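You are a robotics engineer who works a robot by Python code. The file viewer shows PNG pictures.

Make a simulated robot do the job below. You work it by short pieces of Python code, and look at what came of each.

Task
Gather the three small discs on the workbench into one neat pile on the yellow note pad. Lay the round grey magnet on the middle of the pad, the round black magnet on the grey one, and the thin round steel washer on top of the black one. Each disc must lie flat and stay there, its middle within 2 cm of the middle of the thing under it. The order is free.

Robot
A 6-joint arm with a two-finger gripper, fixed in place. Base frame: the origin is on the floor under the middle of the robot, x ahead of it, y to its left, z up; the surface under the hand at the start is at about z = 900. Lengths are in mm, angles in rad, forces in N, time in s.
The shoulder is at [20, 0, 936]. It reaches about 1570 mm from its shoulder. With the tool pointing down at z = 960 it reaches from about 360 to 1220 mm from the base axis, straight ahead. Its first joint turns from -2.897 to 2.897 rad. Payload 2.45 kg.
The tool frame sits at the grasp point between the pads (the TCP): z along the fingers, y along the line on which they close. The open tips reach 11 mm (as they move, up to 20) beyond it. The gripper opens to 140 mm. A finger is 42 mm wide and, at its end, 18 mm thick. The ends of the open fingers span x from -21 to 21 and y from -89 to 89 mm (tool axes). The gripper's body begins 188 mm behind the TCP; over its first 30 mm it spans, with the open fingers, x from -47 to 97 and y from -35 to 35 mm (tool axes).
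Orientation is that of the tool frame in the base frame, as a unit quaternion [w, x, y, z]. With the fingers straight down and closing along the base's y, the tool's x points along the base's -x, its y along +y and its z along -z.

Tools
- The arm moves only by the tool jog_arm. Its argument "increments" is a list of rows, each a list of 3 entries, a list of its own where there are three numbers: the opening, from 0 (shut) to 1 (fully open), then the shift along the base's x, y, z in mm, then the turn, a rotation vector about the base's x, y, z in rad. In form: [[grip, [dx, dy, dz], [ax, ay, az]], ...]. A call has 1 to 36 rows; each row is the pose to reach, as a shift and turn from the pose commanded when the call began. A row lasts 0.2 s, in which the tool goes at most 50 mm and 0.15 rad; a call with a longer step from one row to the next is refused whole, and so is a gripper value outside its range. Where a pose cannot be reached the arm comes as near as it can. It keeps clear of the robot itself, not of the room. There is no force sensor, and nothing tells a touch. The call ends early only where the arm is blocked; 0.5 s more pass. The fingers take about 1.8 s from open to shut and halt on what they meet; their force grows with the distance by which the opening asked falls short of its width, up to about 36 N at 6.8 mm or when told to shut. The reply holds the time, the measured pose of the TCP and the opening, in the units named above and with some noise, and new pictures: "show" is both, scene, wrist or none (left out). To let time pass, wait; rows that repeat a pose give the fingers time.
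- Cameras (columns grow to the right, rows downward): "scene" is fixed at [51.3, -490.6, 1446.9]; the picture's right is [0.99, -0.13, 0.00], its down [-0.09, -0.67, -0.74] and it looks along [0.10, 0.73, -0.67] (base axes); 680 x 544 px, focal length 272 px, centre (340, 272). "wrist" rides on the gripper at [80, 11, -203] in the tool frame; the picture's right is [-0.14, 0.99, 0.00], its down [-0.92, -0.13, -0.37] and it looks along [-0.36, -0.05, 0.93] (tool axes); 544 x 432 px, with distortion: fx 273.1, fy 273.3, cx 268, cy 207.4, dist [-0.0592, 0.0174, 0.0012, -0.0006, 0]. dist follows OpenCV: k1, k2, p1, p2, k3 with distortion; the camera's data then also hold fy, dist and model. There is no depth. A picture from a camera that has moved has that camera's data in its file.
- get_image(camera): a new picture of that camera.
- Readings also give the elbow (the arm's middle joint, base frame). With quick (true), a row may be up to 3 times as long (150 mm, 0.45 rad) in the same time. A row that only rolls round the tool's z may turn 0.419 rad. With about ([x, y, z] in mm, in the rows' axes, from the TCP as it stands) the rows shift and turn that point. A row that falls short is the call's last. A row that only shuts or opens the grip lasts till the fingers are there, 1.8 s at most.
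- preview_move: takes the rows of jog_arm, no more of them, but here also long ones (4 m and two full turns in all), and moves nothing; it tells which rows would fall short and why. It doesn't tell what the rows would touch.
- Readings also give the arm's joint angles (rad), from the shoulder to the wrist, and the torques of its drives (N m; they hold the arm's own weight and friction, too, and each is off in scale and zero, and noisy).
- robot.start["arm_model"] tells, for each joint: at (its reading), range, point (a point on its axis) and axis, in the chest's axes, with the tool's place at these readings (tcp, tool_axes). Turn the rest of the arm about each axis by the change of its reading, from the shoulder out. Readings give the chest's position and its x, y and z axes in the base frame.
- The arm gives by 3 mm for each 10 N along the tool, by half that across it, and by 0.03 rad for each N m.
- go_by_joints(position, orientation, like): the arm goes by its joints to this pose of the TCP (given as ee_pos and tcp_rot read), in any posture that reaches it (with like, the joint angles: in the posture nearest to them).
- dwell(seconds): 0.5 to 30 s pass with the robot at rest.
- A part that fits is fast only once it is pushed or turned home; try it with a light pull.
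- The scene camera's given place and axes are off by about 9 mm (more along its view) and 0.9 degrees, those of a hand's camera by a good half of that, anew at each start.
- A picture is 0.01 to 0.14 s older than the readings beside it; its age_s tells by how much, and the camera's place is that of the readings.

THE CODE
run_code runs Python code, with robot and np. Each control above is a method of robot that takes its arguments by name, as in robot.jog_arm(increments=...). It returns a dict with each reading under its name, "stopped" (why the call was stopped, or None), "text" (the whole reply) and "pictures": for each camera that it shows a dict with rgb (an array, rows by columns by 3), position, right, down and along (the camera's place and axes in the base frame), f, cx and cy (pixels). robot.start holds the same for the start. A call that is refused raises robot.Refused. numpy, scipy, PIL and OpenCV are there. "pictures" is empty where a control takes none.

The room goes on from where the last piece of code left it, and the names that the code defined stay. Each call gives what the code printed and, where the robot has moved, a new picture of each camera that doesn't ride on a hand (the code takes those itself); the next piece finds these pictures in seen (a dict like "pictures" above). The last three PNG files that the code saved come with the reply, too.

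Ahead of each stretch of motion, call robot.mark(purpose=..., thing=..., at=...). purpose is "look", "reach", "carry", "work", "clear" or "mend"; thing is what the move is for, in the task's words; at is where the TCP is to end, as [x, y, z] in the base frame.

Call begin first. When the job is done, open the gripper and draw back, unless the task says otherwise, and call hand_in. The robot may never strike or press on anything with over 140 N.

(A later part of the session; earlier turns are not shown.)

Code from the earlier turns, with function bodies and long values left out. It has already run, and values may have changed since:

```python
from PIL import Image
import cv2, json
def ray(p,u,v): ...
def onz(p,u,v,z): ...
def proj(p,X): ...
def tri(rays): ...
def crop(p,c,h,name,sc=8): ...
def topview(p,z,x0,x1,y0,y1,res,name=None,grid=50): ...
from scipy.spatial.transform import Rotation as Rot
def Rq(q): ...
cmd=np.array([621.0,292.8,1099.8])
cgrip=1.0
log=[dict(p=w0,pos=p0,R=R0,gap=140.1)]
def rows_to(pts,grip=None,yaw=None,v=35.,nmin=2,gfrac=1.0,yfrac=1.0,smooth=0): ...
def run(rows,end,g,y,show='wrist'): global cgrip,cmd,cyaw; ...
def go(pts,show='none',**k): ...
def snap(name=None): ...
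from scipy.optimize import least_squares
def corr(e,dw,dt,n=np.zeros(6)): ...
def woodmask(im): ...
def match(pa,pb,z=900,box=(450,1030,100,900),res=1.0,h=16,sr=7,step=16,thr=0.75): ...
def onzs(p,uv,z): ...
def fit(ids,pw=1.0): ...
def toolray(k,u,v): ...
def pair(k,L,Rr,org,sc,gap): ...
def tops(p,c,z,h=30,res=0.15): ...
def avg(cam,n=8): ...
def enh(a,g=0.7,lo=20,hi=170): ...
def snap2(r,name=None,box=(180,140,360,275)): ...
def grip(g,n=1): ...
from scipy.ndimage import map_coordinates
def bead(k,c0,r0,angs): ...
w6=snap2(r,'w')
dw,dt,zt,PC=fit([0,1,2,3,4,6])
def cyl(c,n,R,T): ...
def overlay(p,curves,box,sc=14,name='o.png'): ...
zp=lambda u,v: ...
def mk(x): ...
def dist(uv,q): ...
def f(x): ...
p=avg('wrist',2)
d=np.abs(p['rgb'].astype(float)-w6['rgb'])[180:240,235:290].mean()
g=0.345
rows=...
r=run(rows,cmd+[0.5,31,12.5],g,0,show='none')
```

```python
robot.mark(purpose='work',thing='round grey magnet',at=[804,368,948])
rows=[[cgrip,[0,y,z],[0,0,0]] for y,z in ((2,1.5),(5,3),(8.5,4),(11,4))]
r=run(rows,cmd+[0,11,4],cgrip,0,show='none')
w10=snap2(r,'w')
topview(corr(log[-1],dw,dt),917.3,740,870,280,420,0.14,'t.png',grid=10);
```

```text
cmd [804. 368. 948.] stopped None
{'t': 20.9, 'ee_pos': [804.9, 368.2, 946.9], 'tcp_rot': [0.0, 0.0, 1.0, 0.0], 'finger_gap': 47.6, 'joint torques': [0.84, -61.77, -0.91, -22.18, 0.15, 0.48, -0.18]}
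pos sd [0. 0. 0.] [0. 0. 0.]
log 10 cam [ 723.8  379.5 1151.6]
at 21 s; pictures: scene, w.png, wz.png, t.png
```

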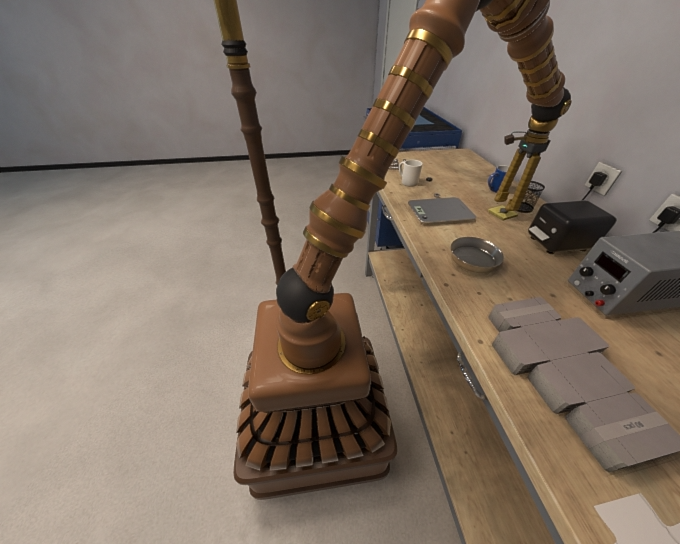

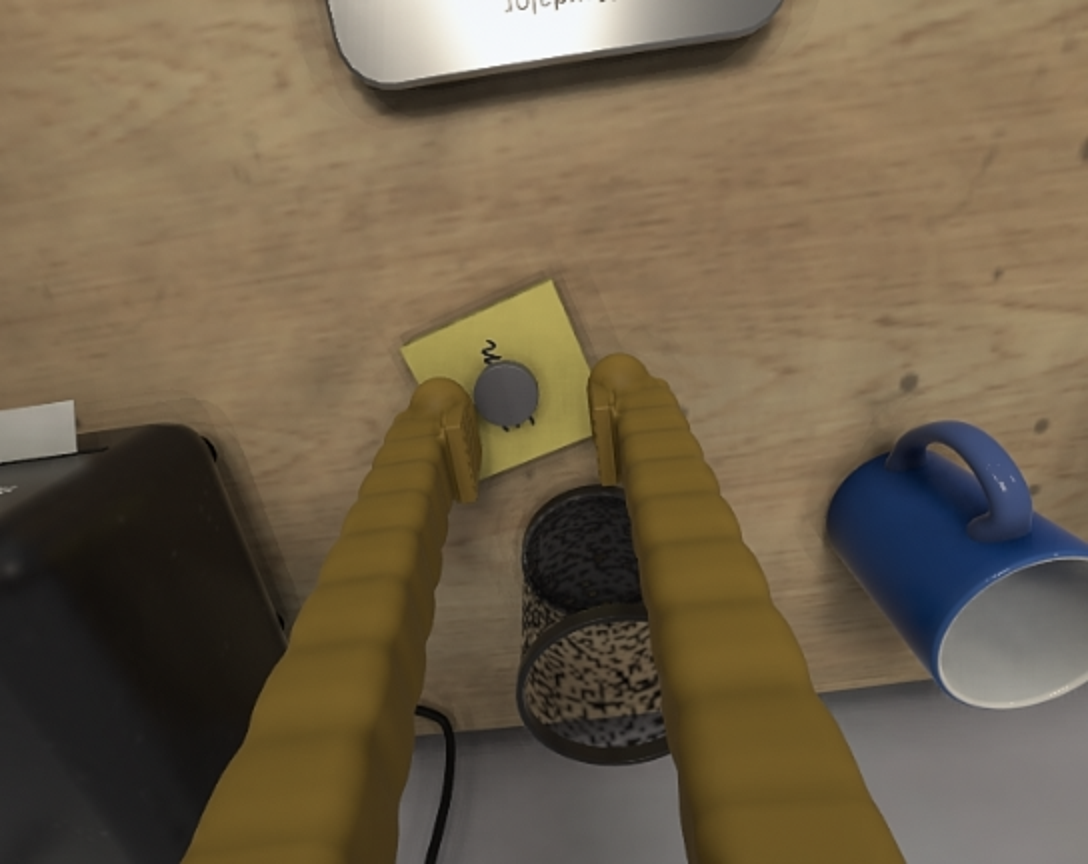

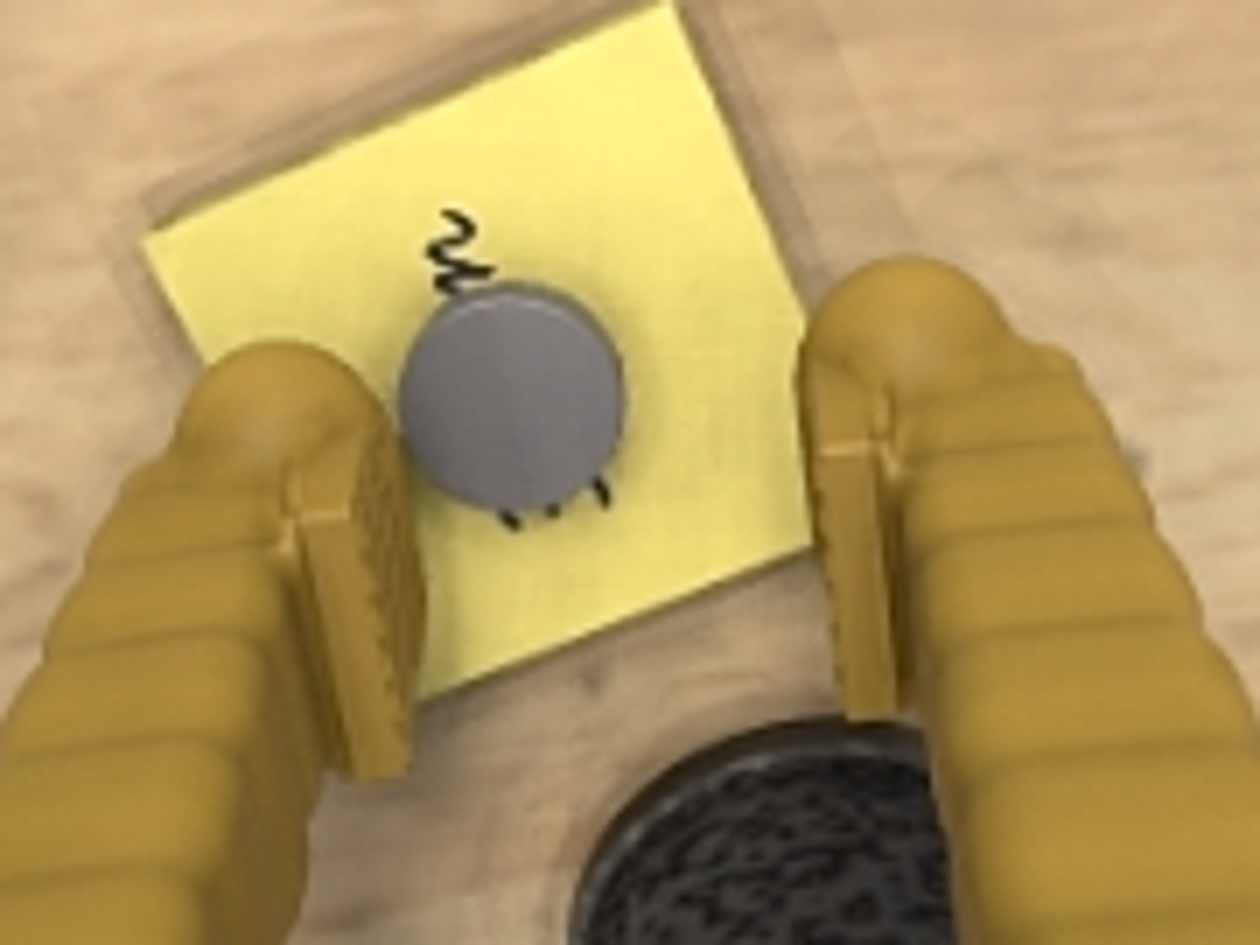

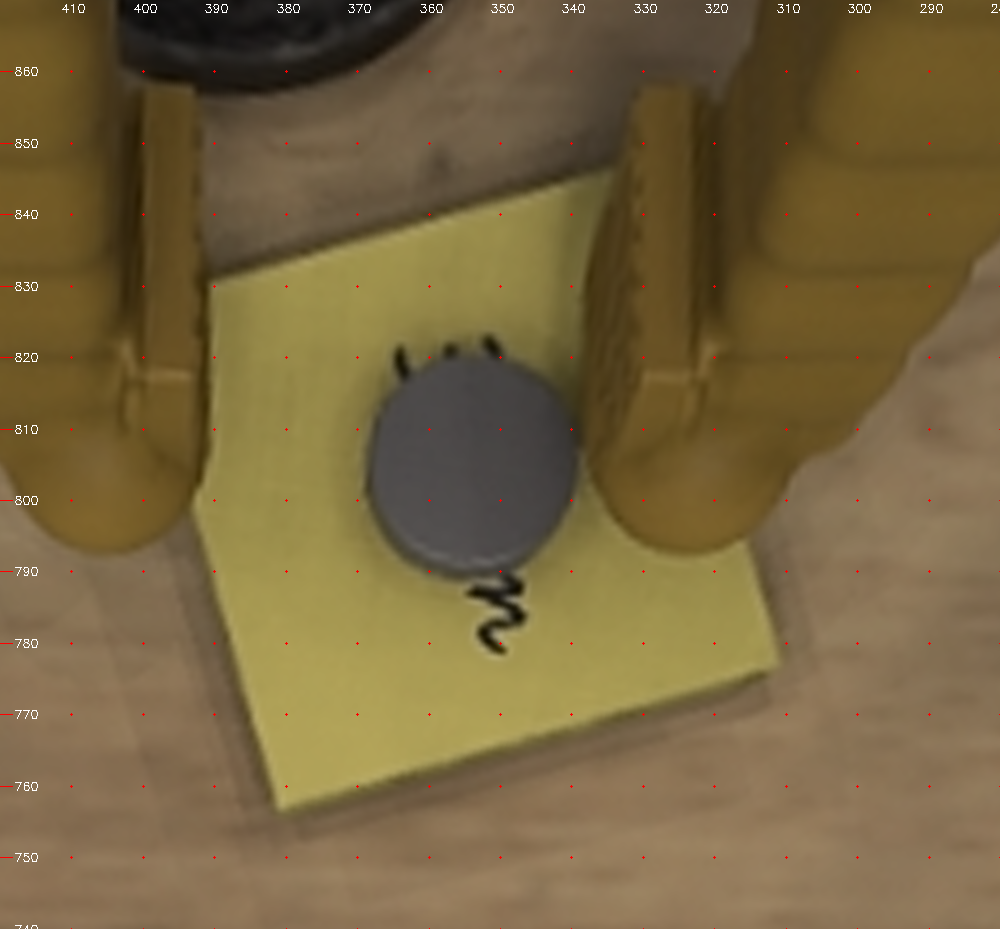

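```python
robot.mark(purpose='reach',thing='round black magnet',at=[636,695.5,918.8])
rw=rows_to([[800,376,975],[636,695.5,975],[636,695.5,922]],smooth=35,v=38)
rows=rw[0]+[[cgrip,[float(a) for a in np.array([636,695.5,918.8])-cmd],[0,0,0]]]
r=run(rows,[636,695.5,918.8],cgrip,0,show='none')
w11=snap2(r,'w')
topview(corr(log[-1],dw,dt),907.3,590,700,640,750,0.12,'t.png',grid=10);
```

```text
cmd [636.  695.5 918.8] stopped None
{'t': 24.6, 'ee_pos': [635.2, 695.2, 919.4], 'tcp_rot': [0.0, 0.0, 1.0, 0.0], 'finger_gap': 47.1, 'joint torques': [0.26, -64.0, 0.36, -18.77, -0.04, 0.4, -0.07]}
pos sd [0. 0. 0.] [0. 0. 0.]
log 11 cam [ 554.9  706.9 1124.1]
at 25 s; pictures: scene, w.png, wz.png, t.png
```

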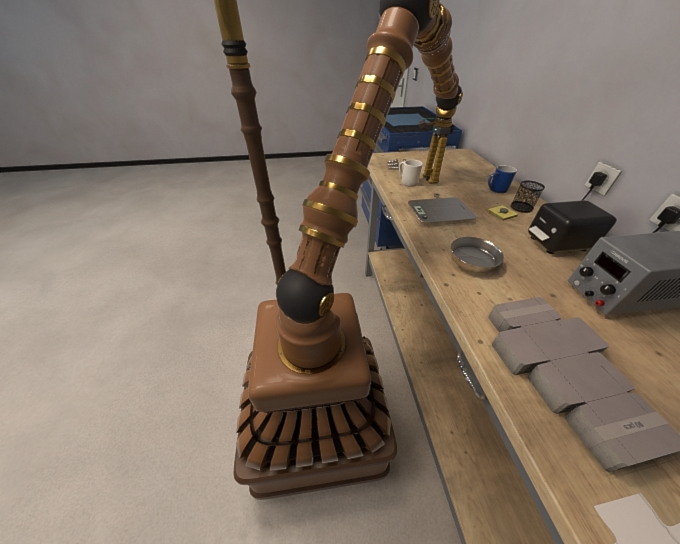

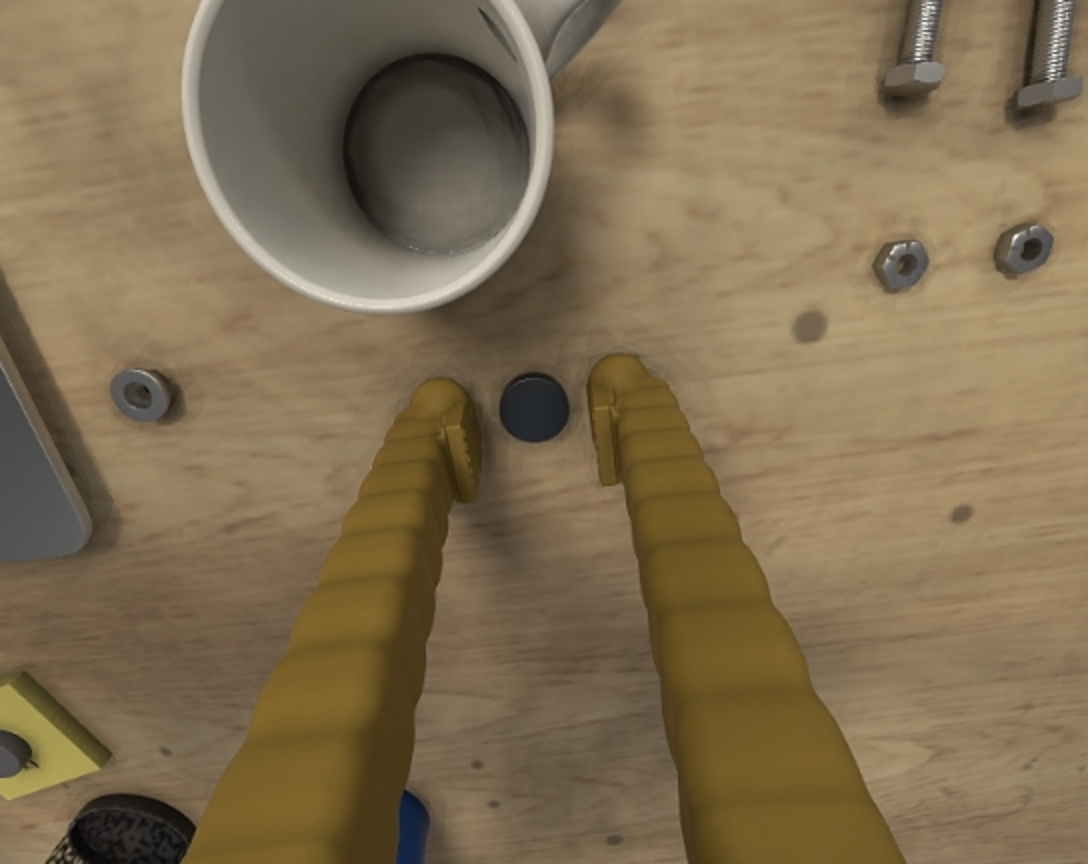

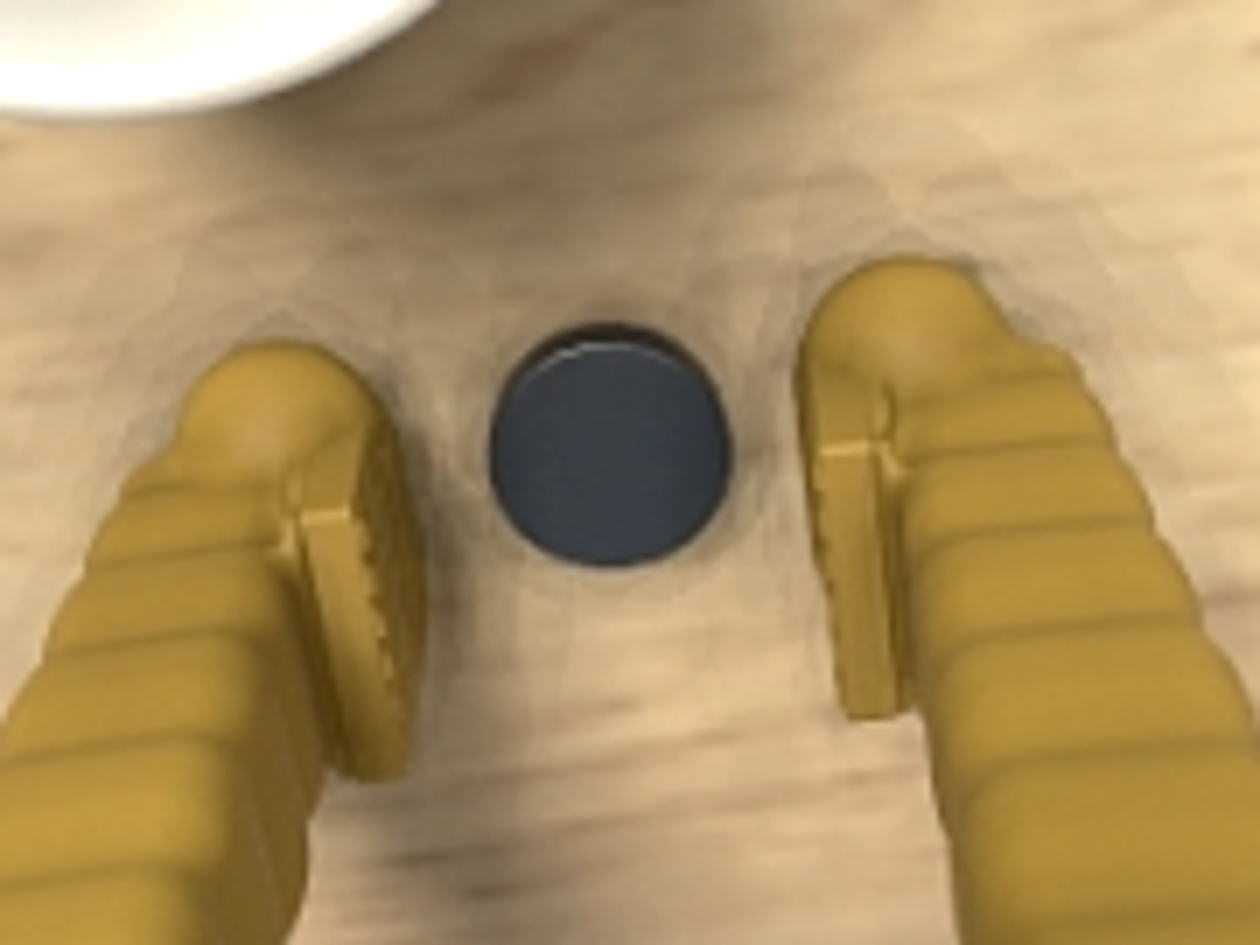

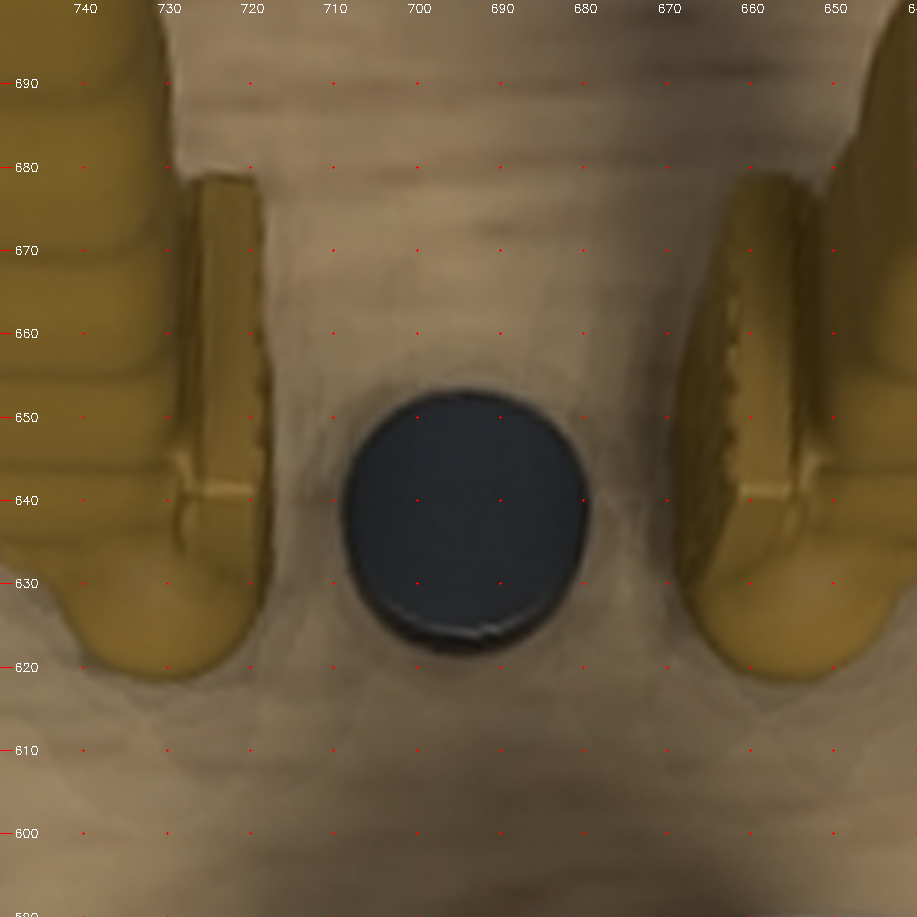

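```python
r=grip(0.2)
w12=snap2(r,'w')
topview(corr(log[-1],dw,dt),907.3,590,700,640,750,0.12,'t.png',grid=10);
```

```text
cmd [636.  695.5 918.8] stopped None
{'t': 25.9, 'ee_pos': [635.3, 695.5, 919.7], 'tcp_rot': [0.0, 0.0, 1.0, -0.001], 'finger_gap': 28.3, 'joint torques': [-0.23, -65.08, 0.82, -20.26, -0.05, 0.22, 0.07]}
pos sd [0. 0. 0.] [0. 0. 0.]
log 12 cam [ 555.   706.7 1123.8]
at 26 s; pictures: scene, w.png, wz.png, t.png
```

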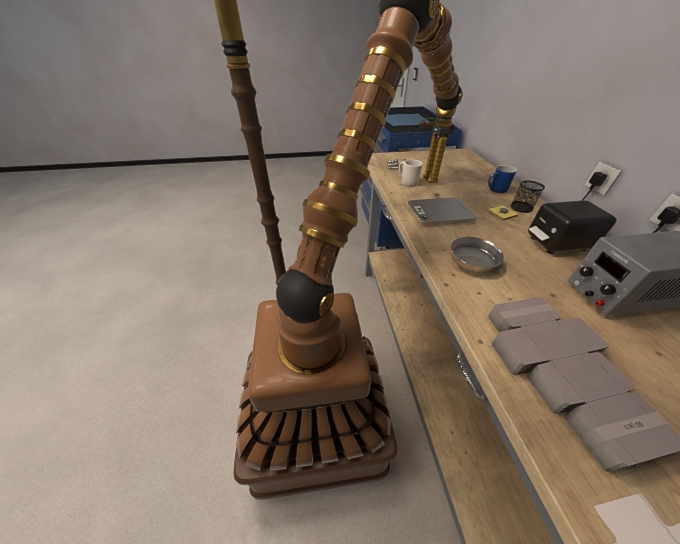

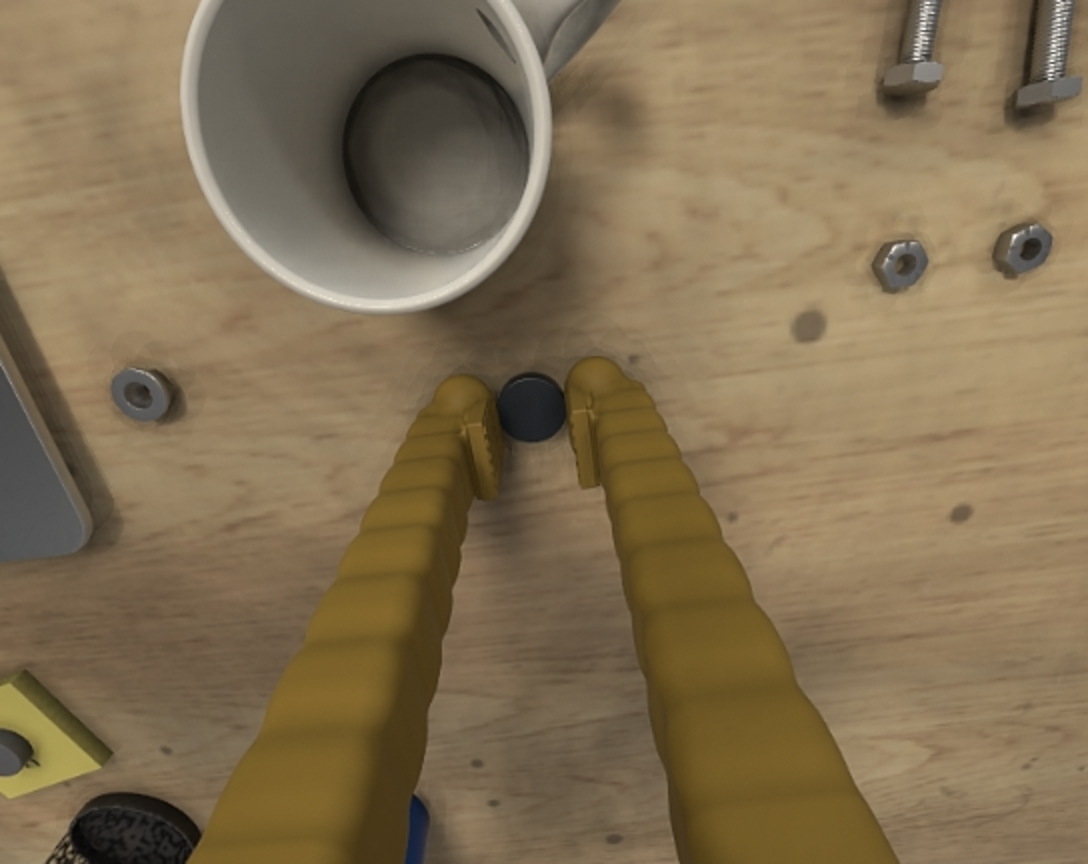

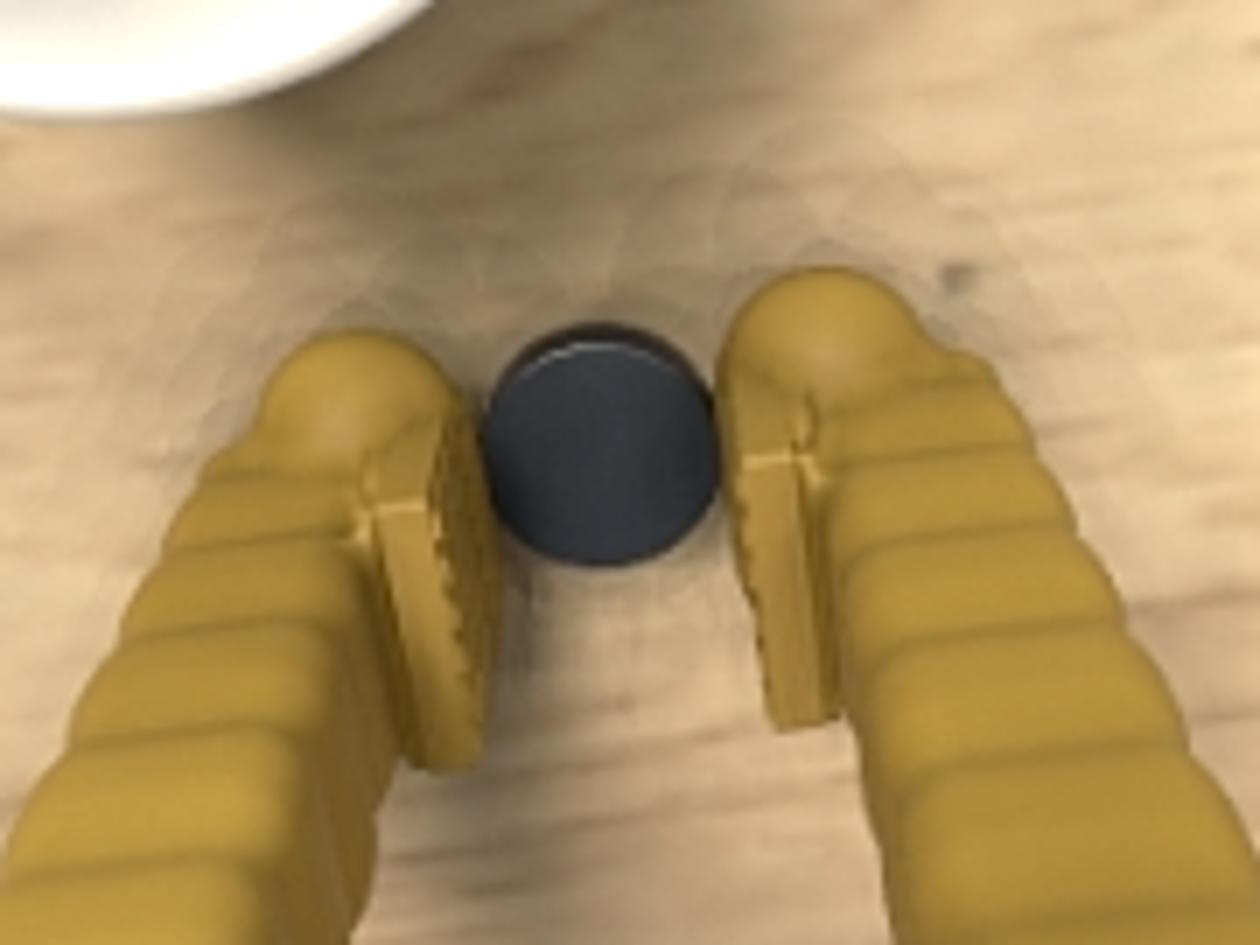

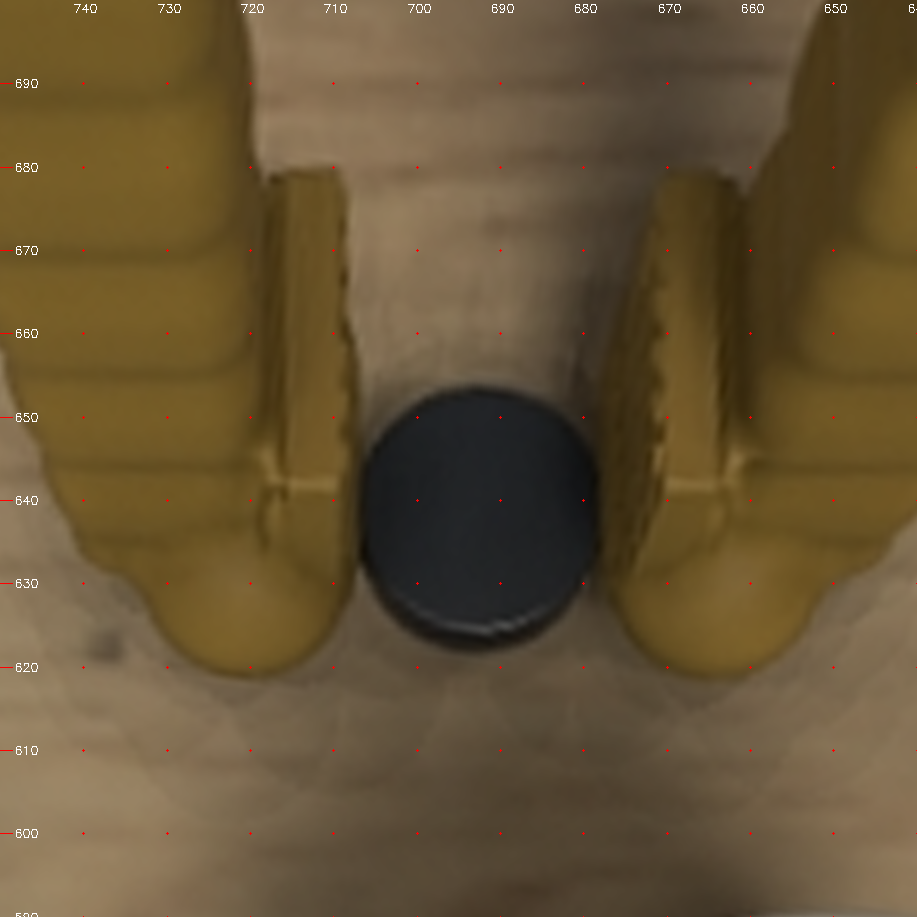

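```python
def beadsep(k):
    g=log[k]['gap']
    L=(234.5-(g-22)*0.605,201+(g-22)*0.088);Rr=(294+(g-22)*0.6,193-(g-22)*0.07)
    im=log[k]['p']['rgb'].astype(float)
    ref=log[11]['p']['rgb'].astype(float);g0=47.3
    out=[]
    for c,c0,side in((L,(234.5-(g0-22)*0.605,201+(g0-22)*0.088),-1),(Rr,(294+(g0-22)*0.6,193-(g0-22)*0.07),1)):
        # patch on the pad's bright edge, inside the finger
        yy,xx=np.mgrid[6:20,-3:10].astype(float);xx=-side*xx
        T=map_coordinates(ref[...,0],[c0[1]+yy,c0[0]+xx],order=3);T=(T-T.mean())/T.std()
        def f(d):
            I=map_coordinates(im[...,0],[c[1]+yy+d[1],c[0]+xx+d[0]],order=3);return ((I-I.mean())/I.std()-T).ravel()
        s=min((least_squares(f,[a,0.]) for a in(-1.,0.,1.)),key=lambda s:s.cost)
        out.append(np.array(c)+s.x)
    return np.linalg.norm(out[1]-out[0])
for k,ask in((1,56),(3,50.4),(9,48.3),(10,48.3),(11,48.3),(6,37.1),(12,28),(4,21),(7,3.9),(8,3.9)):
    print(k,ask,log[k]['gap'],round(beadsep(k),2))
```

```text
1 56 55.7 100.06
3 50.4 50.4 93.93
9 48.3 47.6 90.75
10 48.3 47.6 90.77
11 48.3 47.1 90.78
6 37.1 36.6 78.52
12 28 28.3 69.0
4 21 22.0 61.36
7 3.9 9.2 45.03
8 3.9 8.6 44.86
at 26 s; pictures: none, as the robot has not moved
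```

```python
def beadfit(k):
    g=log[k]['gap']
    L=(234.5-(g-22)*0.605,201+(g-22)*0.088);Rr=(294+(g-22)*0.6,193-(g-22)*0.07)
    im=log[k]['p']['rgb'].astype(float);ch=cv2.GaussianBlur(im[...,2]+0.3*im[...,0],(0,0),0.6)
    out=[]
    for c,angs in((L,np.arange(-55,50,4)),(Rr,np.arange(-60,45,4))):
        pts=[]
        for a in np.radians(angs):
            rr=np.arange(11,19,0.05);u=c[0]+rr*np.sin(a);v=c[1]-rr*np.cos(a)
            gr=np.gradient(map_coordinates(ch,[v,u],order=3));i=gr.argmax();pts.append((u[i],v[i]))
        pts=np.array(pts)
        s=least_squares(lambda x:np.linalg.norm(pts-x,axis=1)-15.0,c,loss='soft_l1',f_scale=0.2);out.append(s.x)
    return np.linalg.norm(out[1]-out[0]),(out[0]+out[1])/2
def shaft(k,v0=300):
    im=log[k]['p']['rgb'].astype(float);ch=cv2.GaussianBlur((im[...,2]+2)/(im[...,0]+2),(0,0),0.7)
    res=[]
    for v in range(v0-20,v0+20):
        row=ch[v];m=row<0.42
        l=np.where(m[:272])[0];rr=np.where(m[272:])[0]
        if len(l) and len(rr): res.append(rr[0]+272-l[-1])
    return np.mean(res)
for k,ask in((1,56),(3,50.4),(9,48.3),(10,48.3),(11,48.3),(6,37.1),(12,28),(4,21),(7,3.9),(8,3.9)):
    b=beadfit(k);print(k,ask,log[k]['gap'],'pad',round(beadsep(k),2),'bead',round(b[0],2),b[1].round(2),'shaft',round(shaft(k),2),round(shaft(k,400),2))
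im=Image.new('RGB',(1500,1000))
for i,k in enumerate((11,12,4,7)):
    im.paste(Image.fromarray(enh(log[k]['p']['rgb'],0.9,5,170)).crop((205,170,330,253)).resize((750,498),Image.BICUBIC),((i%2)*750,(i//2)*500))
im.save('c.png')
```

```text
1 56 55.7 pad 100.06 bead 100.2 [264.38 197.06] shaft 116.05 150.18
3 50.4 50.4 pad 93.93 bead 93.84 [264.33 196.81] shaft 110.6 146.4
9 48.3 47.6 pad 90.75 bead 90.55 [264.34 196.87] shaft 108.38 145.78
10 48.3 47.6 pad 90.77 bead 90.48 [264.3  196.95] shaft 108.98 146.38
11 48.3 47.1 pad 90.78 bead 90.59 [264.43 196.69] shaft 107.25 144.12
6 37.1 36.6 pad 78.52 bead 77.77 [264.17 196.67] shaft 98.78 139.62
12 28 28.3 pad 69.0 bead 67.21 [264.12 196.62] shaft 90.45 132.88
4 21 22.0 pad 61.36 bead 59.66 [264.09 196.68] shaft 85.58 131.4
7 3.9 9.2 pad 45.03 bead 42.48 [263.95 196.65] shaft 72.65 123.8
8 3.9 8.6 pad 44.86 bead 42.27 [263.9  196.74] shaft 72.82 124.85
at 26 s; pictures: c.png
```

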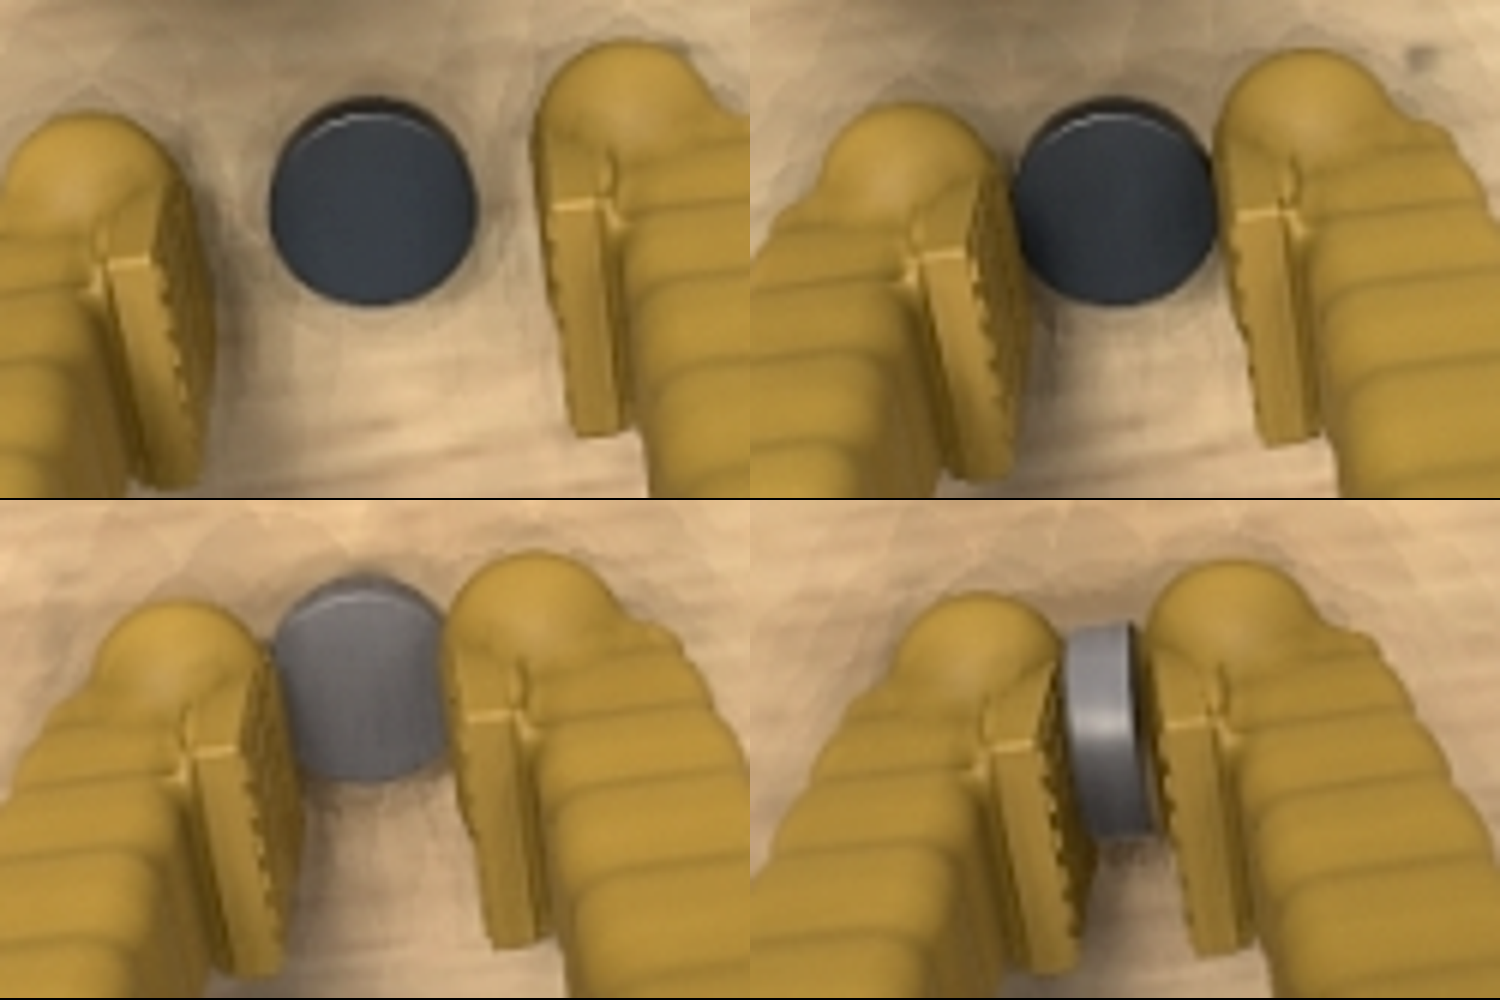

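```python
r=grip(26.2/140)
w13=snap2(r,'w')
print('pad',round(beadsep(len(log)-1),2),'bead',beadfit(len(log)-1))
topview(corr(log[-1],dw,dt),907.3,590,700,640,750,0.12,'t.png',grid=10);
```

```text
cmd [636.  695.5 918.8] stopped None
{'t': 26.7, 'ee_pos': [635.7, 695.3, 920.0], 'tcp_rot': [-0.001, -0.001, 1.0, -0.002], 'finger_gap': 27.3, 'joint torques': [-2.03, -63.1, -0.85, -20.48, -0.13, -0.35, 0.16]}
pos sd [0. 0. 0.] [0. 0. 0.]
log 13 cam [ 554.6  707.6 1125.9]
pad 67.73 bead (np.float64(65.97651533388004), array([264.0733328 , 196.63604908]))
at 27 s; pictures: scene, w.png, wz.png, t.png
```

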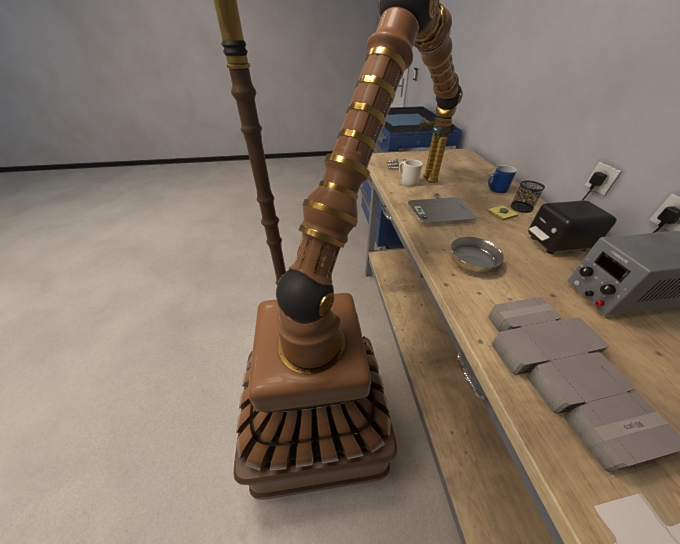

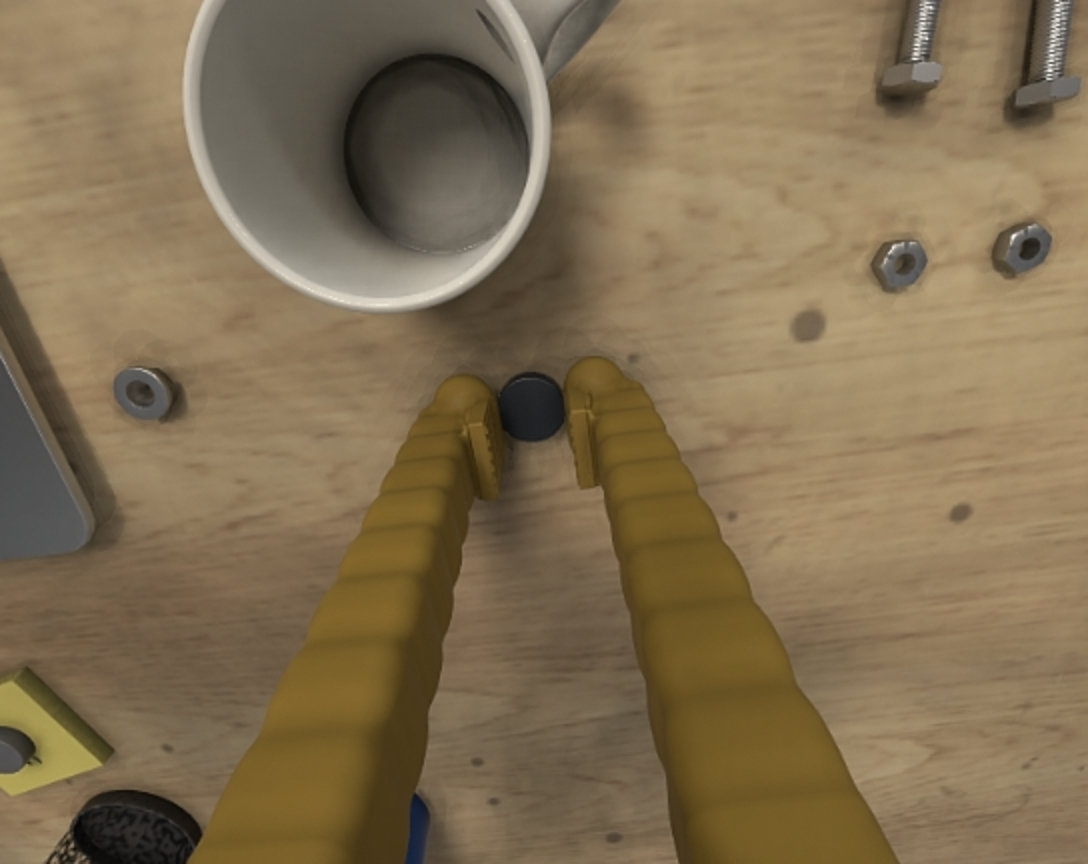

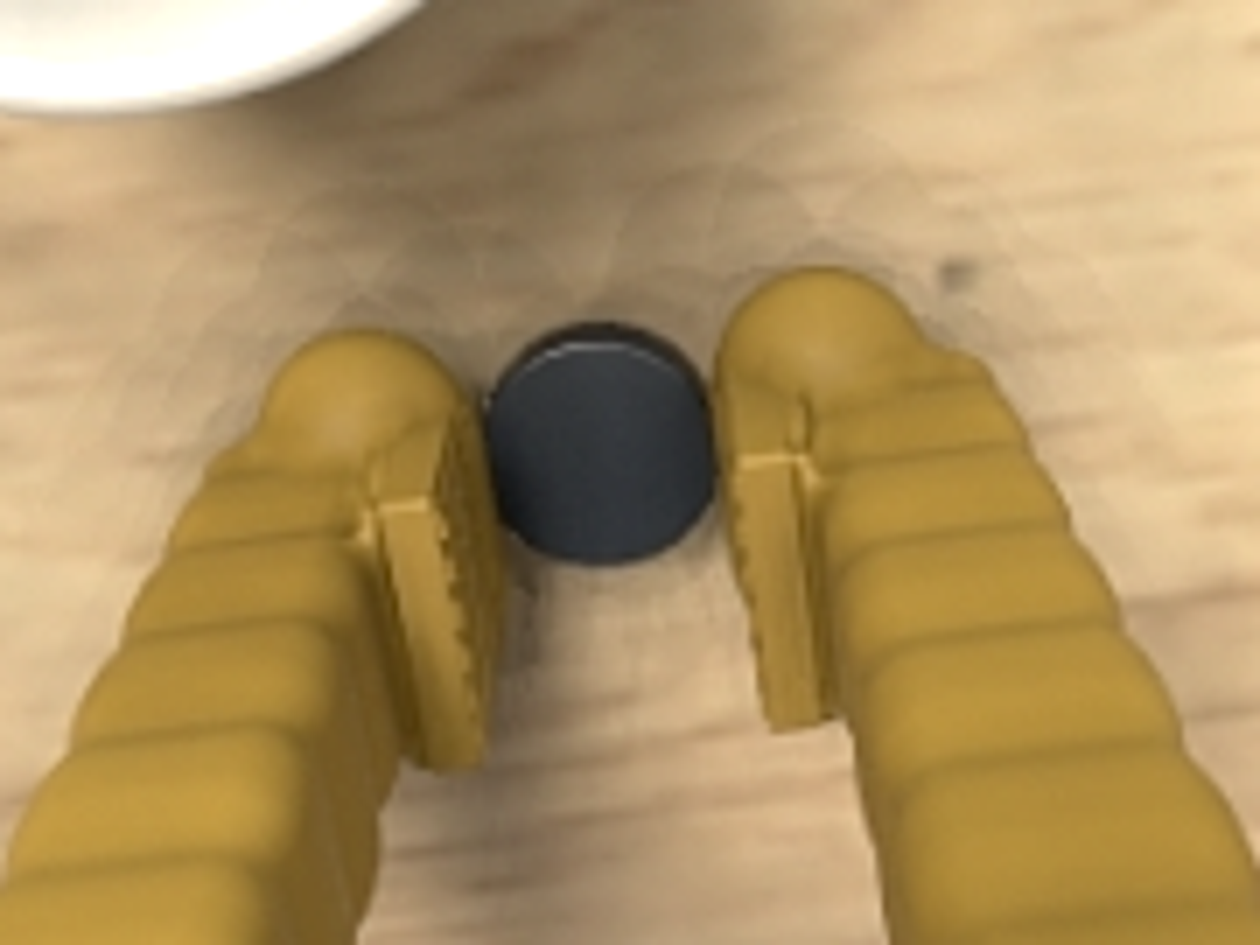

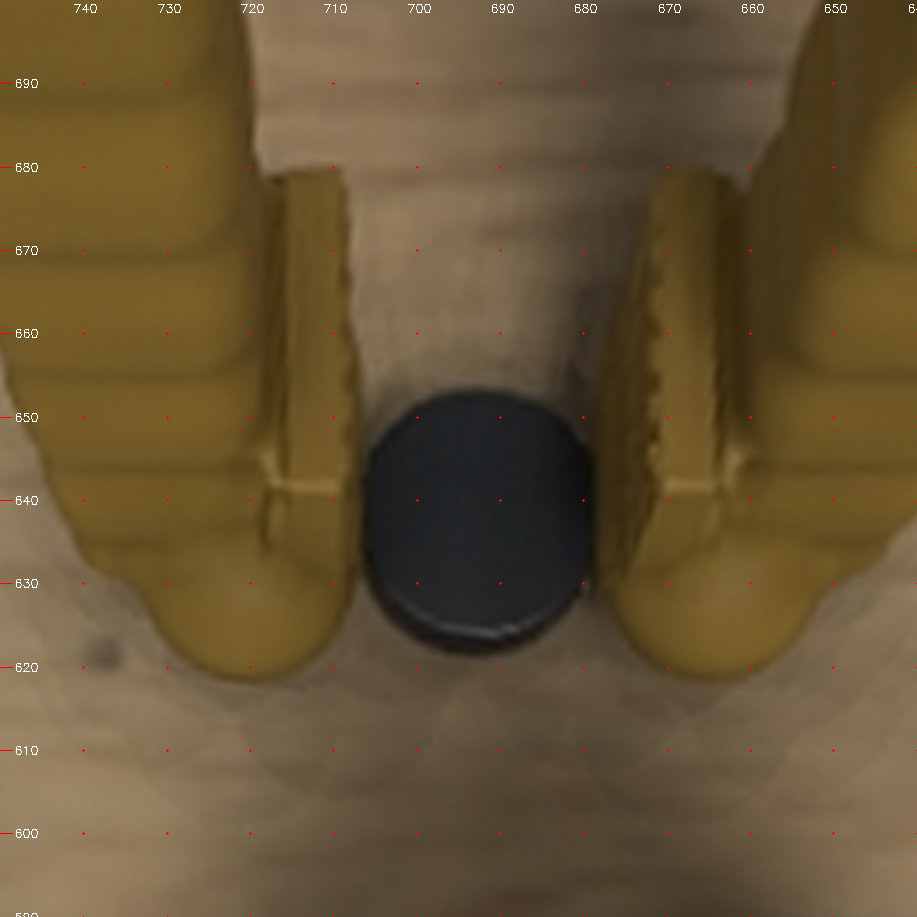

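```python
def odo(a,b):
    pa=corr(log[a],dw,dt);pb0=corr(log[b],dw,dt)
    c=log[a]['pos'];m=match(pa,pb0,z=zt,box=(c[0]-160,c[0]+200,c[1]-220,c[1]+220),step=16)
    A=onzs(pa,m[:,:2],zt)
    def f(x): return (onzs(corr(log[b],dw,dt,x),m[:,2:],zt)-A)[:,:2].ravel()
    s=least_squares(f,np.zeros(6),loss='soft_l1',f_scale=0.3,x_scale=[1,1,1,.003,.003,.003])
    pb=corr(log[b],dw,dt,s.x)
    Ca=np.stack([pa[k] for k in('right','down','along')],1);Cb=np.stack([pb[k] for k in('right','down','along')],1)
    dR=Cb@Ca.T;t=np.array([80,-11,-203.])
    print(a,b,len(m),'dcam',(pb['position']-pa['position']).round(2),'drot',Rot.from_matrix(dR).as_rotvec().round(4),'dTCP',(pb['position']+dR@t-pa['position']-t).round(2))
    return pa,pb
def circ(p,z,c,R=15,angs=None,sign=1,w=2.0):
    g=cv2.GaussianBlur(cv2.cvtColor(p['rgb'],cv2.COLOR_RGB2GRAY).astype(float),(0,0),0.5)
    pts=[]
    for a in np.radians(angs):
        rr=np.arange(R-w,R+w,0.05);P=np.stack([c[0]+rr*np.cos(a),c[1]+rr*np.sin(a),0*rr+z],1);uv=proj(p,P)
        v=map_coordinates(g,[uv[:,1],uv[:,0]],order=3);pts.append(P[(sign*np.gradient(v)).argmax(),:2])
    pts=np.array(pts);s=least_squares(lambda x:np.linalg.norm(pts-x[:2],axis=1)-x[2],[c[0],c[1],R],loss='soft_l1',f_scale=0.2)
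    return s.x.round(2)
an=np.r_[-50:51:5,130:231:5]
for b in (12,13):
    pa,pb=odo(11,b);print(circ(pa,907.3,(638,694),15.3,an),circ(pb,907.3,(638,692.6),15.3,an))
odo(6,4);odo(6,3);odo(6,7);
```

```text
11 12 171 dcam [-0.09  0.63  0.23] drot [-0.0014 -0.0008 -0.0003] dTCP [0.08 0.32 0.31]
[637.39 694.26  15.89] [637.47 693.51  15.91]
11 13 171 dcam [0.23 1.25 1.29] drot [-0.0041  0.     -0.0006] dTCP [0.22 0.36 1.33]
[637.39 694.26  15.89] [637.82 693.51  15.92]
6 4 221 dcam [0.6  0.15 5.96] drot [-0.001   0.0031 -0.0005] dTCP [-0.02 -0.09  5.73]
6 3 213 dcam [-0.34  0.58 -0.06] drot [-0.0047  0.0005 -0.0022] dTCP [-0.47 -0.54 -0.05]
6 7 214 dcam [ -1.7  -14.79   1.89] drot [ 0.0008  0.0008 -0.0001] dTCP [ -1.85 -14.63   1.82]
at 27 s; pictures: none, as the robot has not moved
```

```python
robot.mark(purpose='carry',thing='round black magnet',at=[802.5,356.5,938.5])
rows=[[cgrip,[0,0,z],[0,0,0]] for z in (3,8,13,16)]
r=run(rows,cmd+[0,0,16],cgrip,0,show='none')
w14=snap2(r,'w')
print('pad',round(beadsep(len(log)-1),2),'bead',beadfit(len(log)-1))
```

```text
cmd [636.  695.5 934.8] stopped None
{'t': 27.8, 'ee_pos': [633.5, 695.1, 934.6], 'tcp_rot': [0.0, -0.001, 1.0, -0.001], 'finger_gap': 25.3, 'joint torques': [-0.66, -67.69, -0.87, -21.49, -0.01, 0.32, 0.06]}
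pos sd [0. 0. 0.] [0. 0. 0.]
log 14 cam [ 554.5  706.8 1139.4]
pad 65.36 bead (np.float64(63.59718062958475), array([264.1043958, 196.6919641]))
at 28 s; pictures: scene, w.png, wz.png
```

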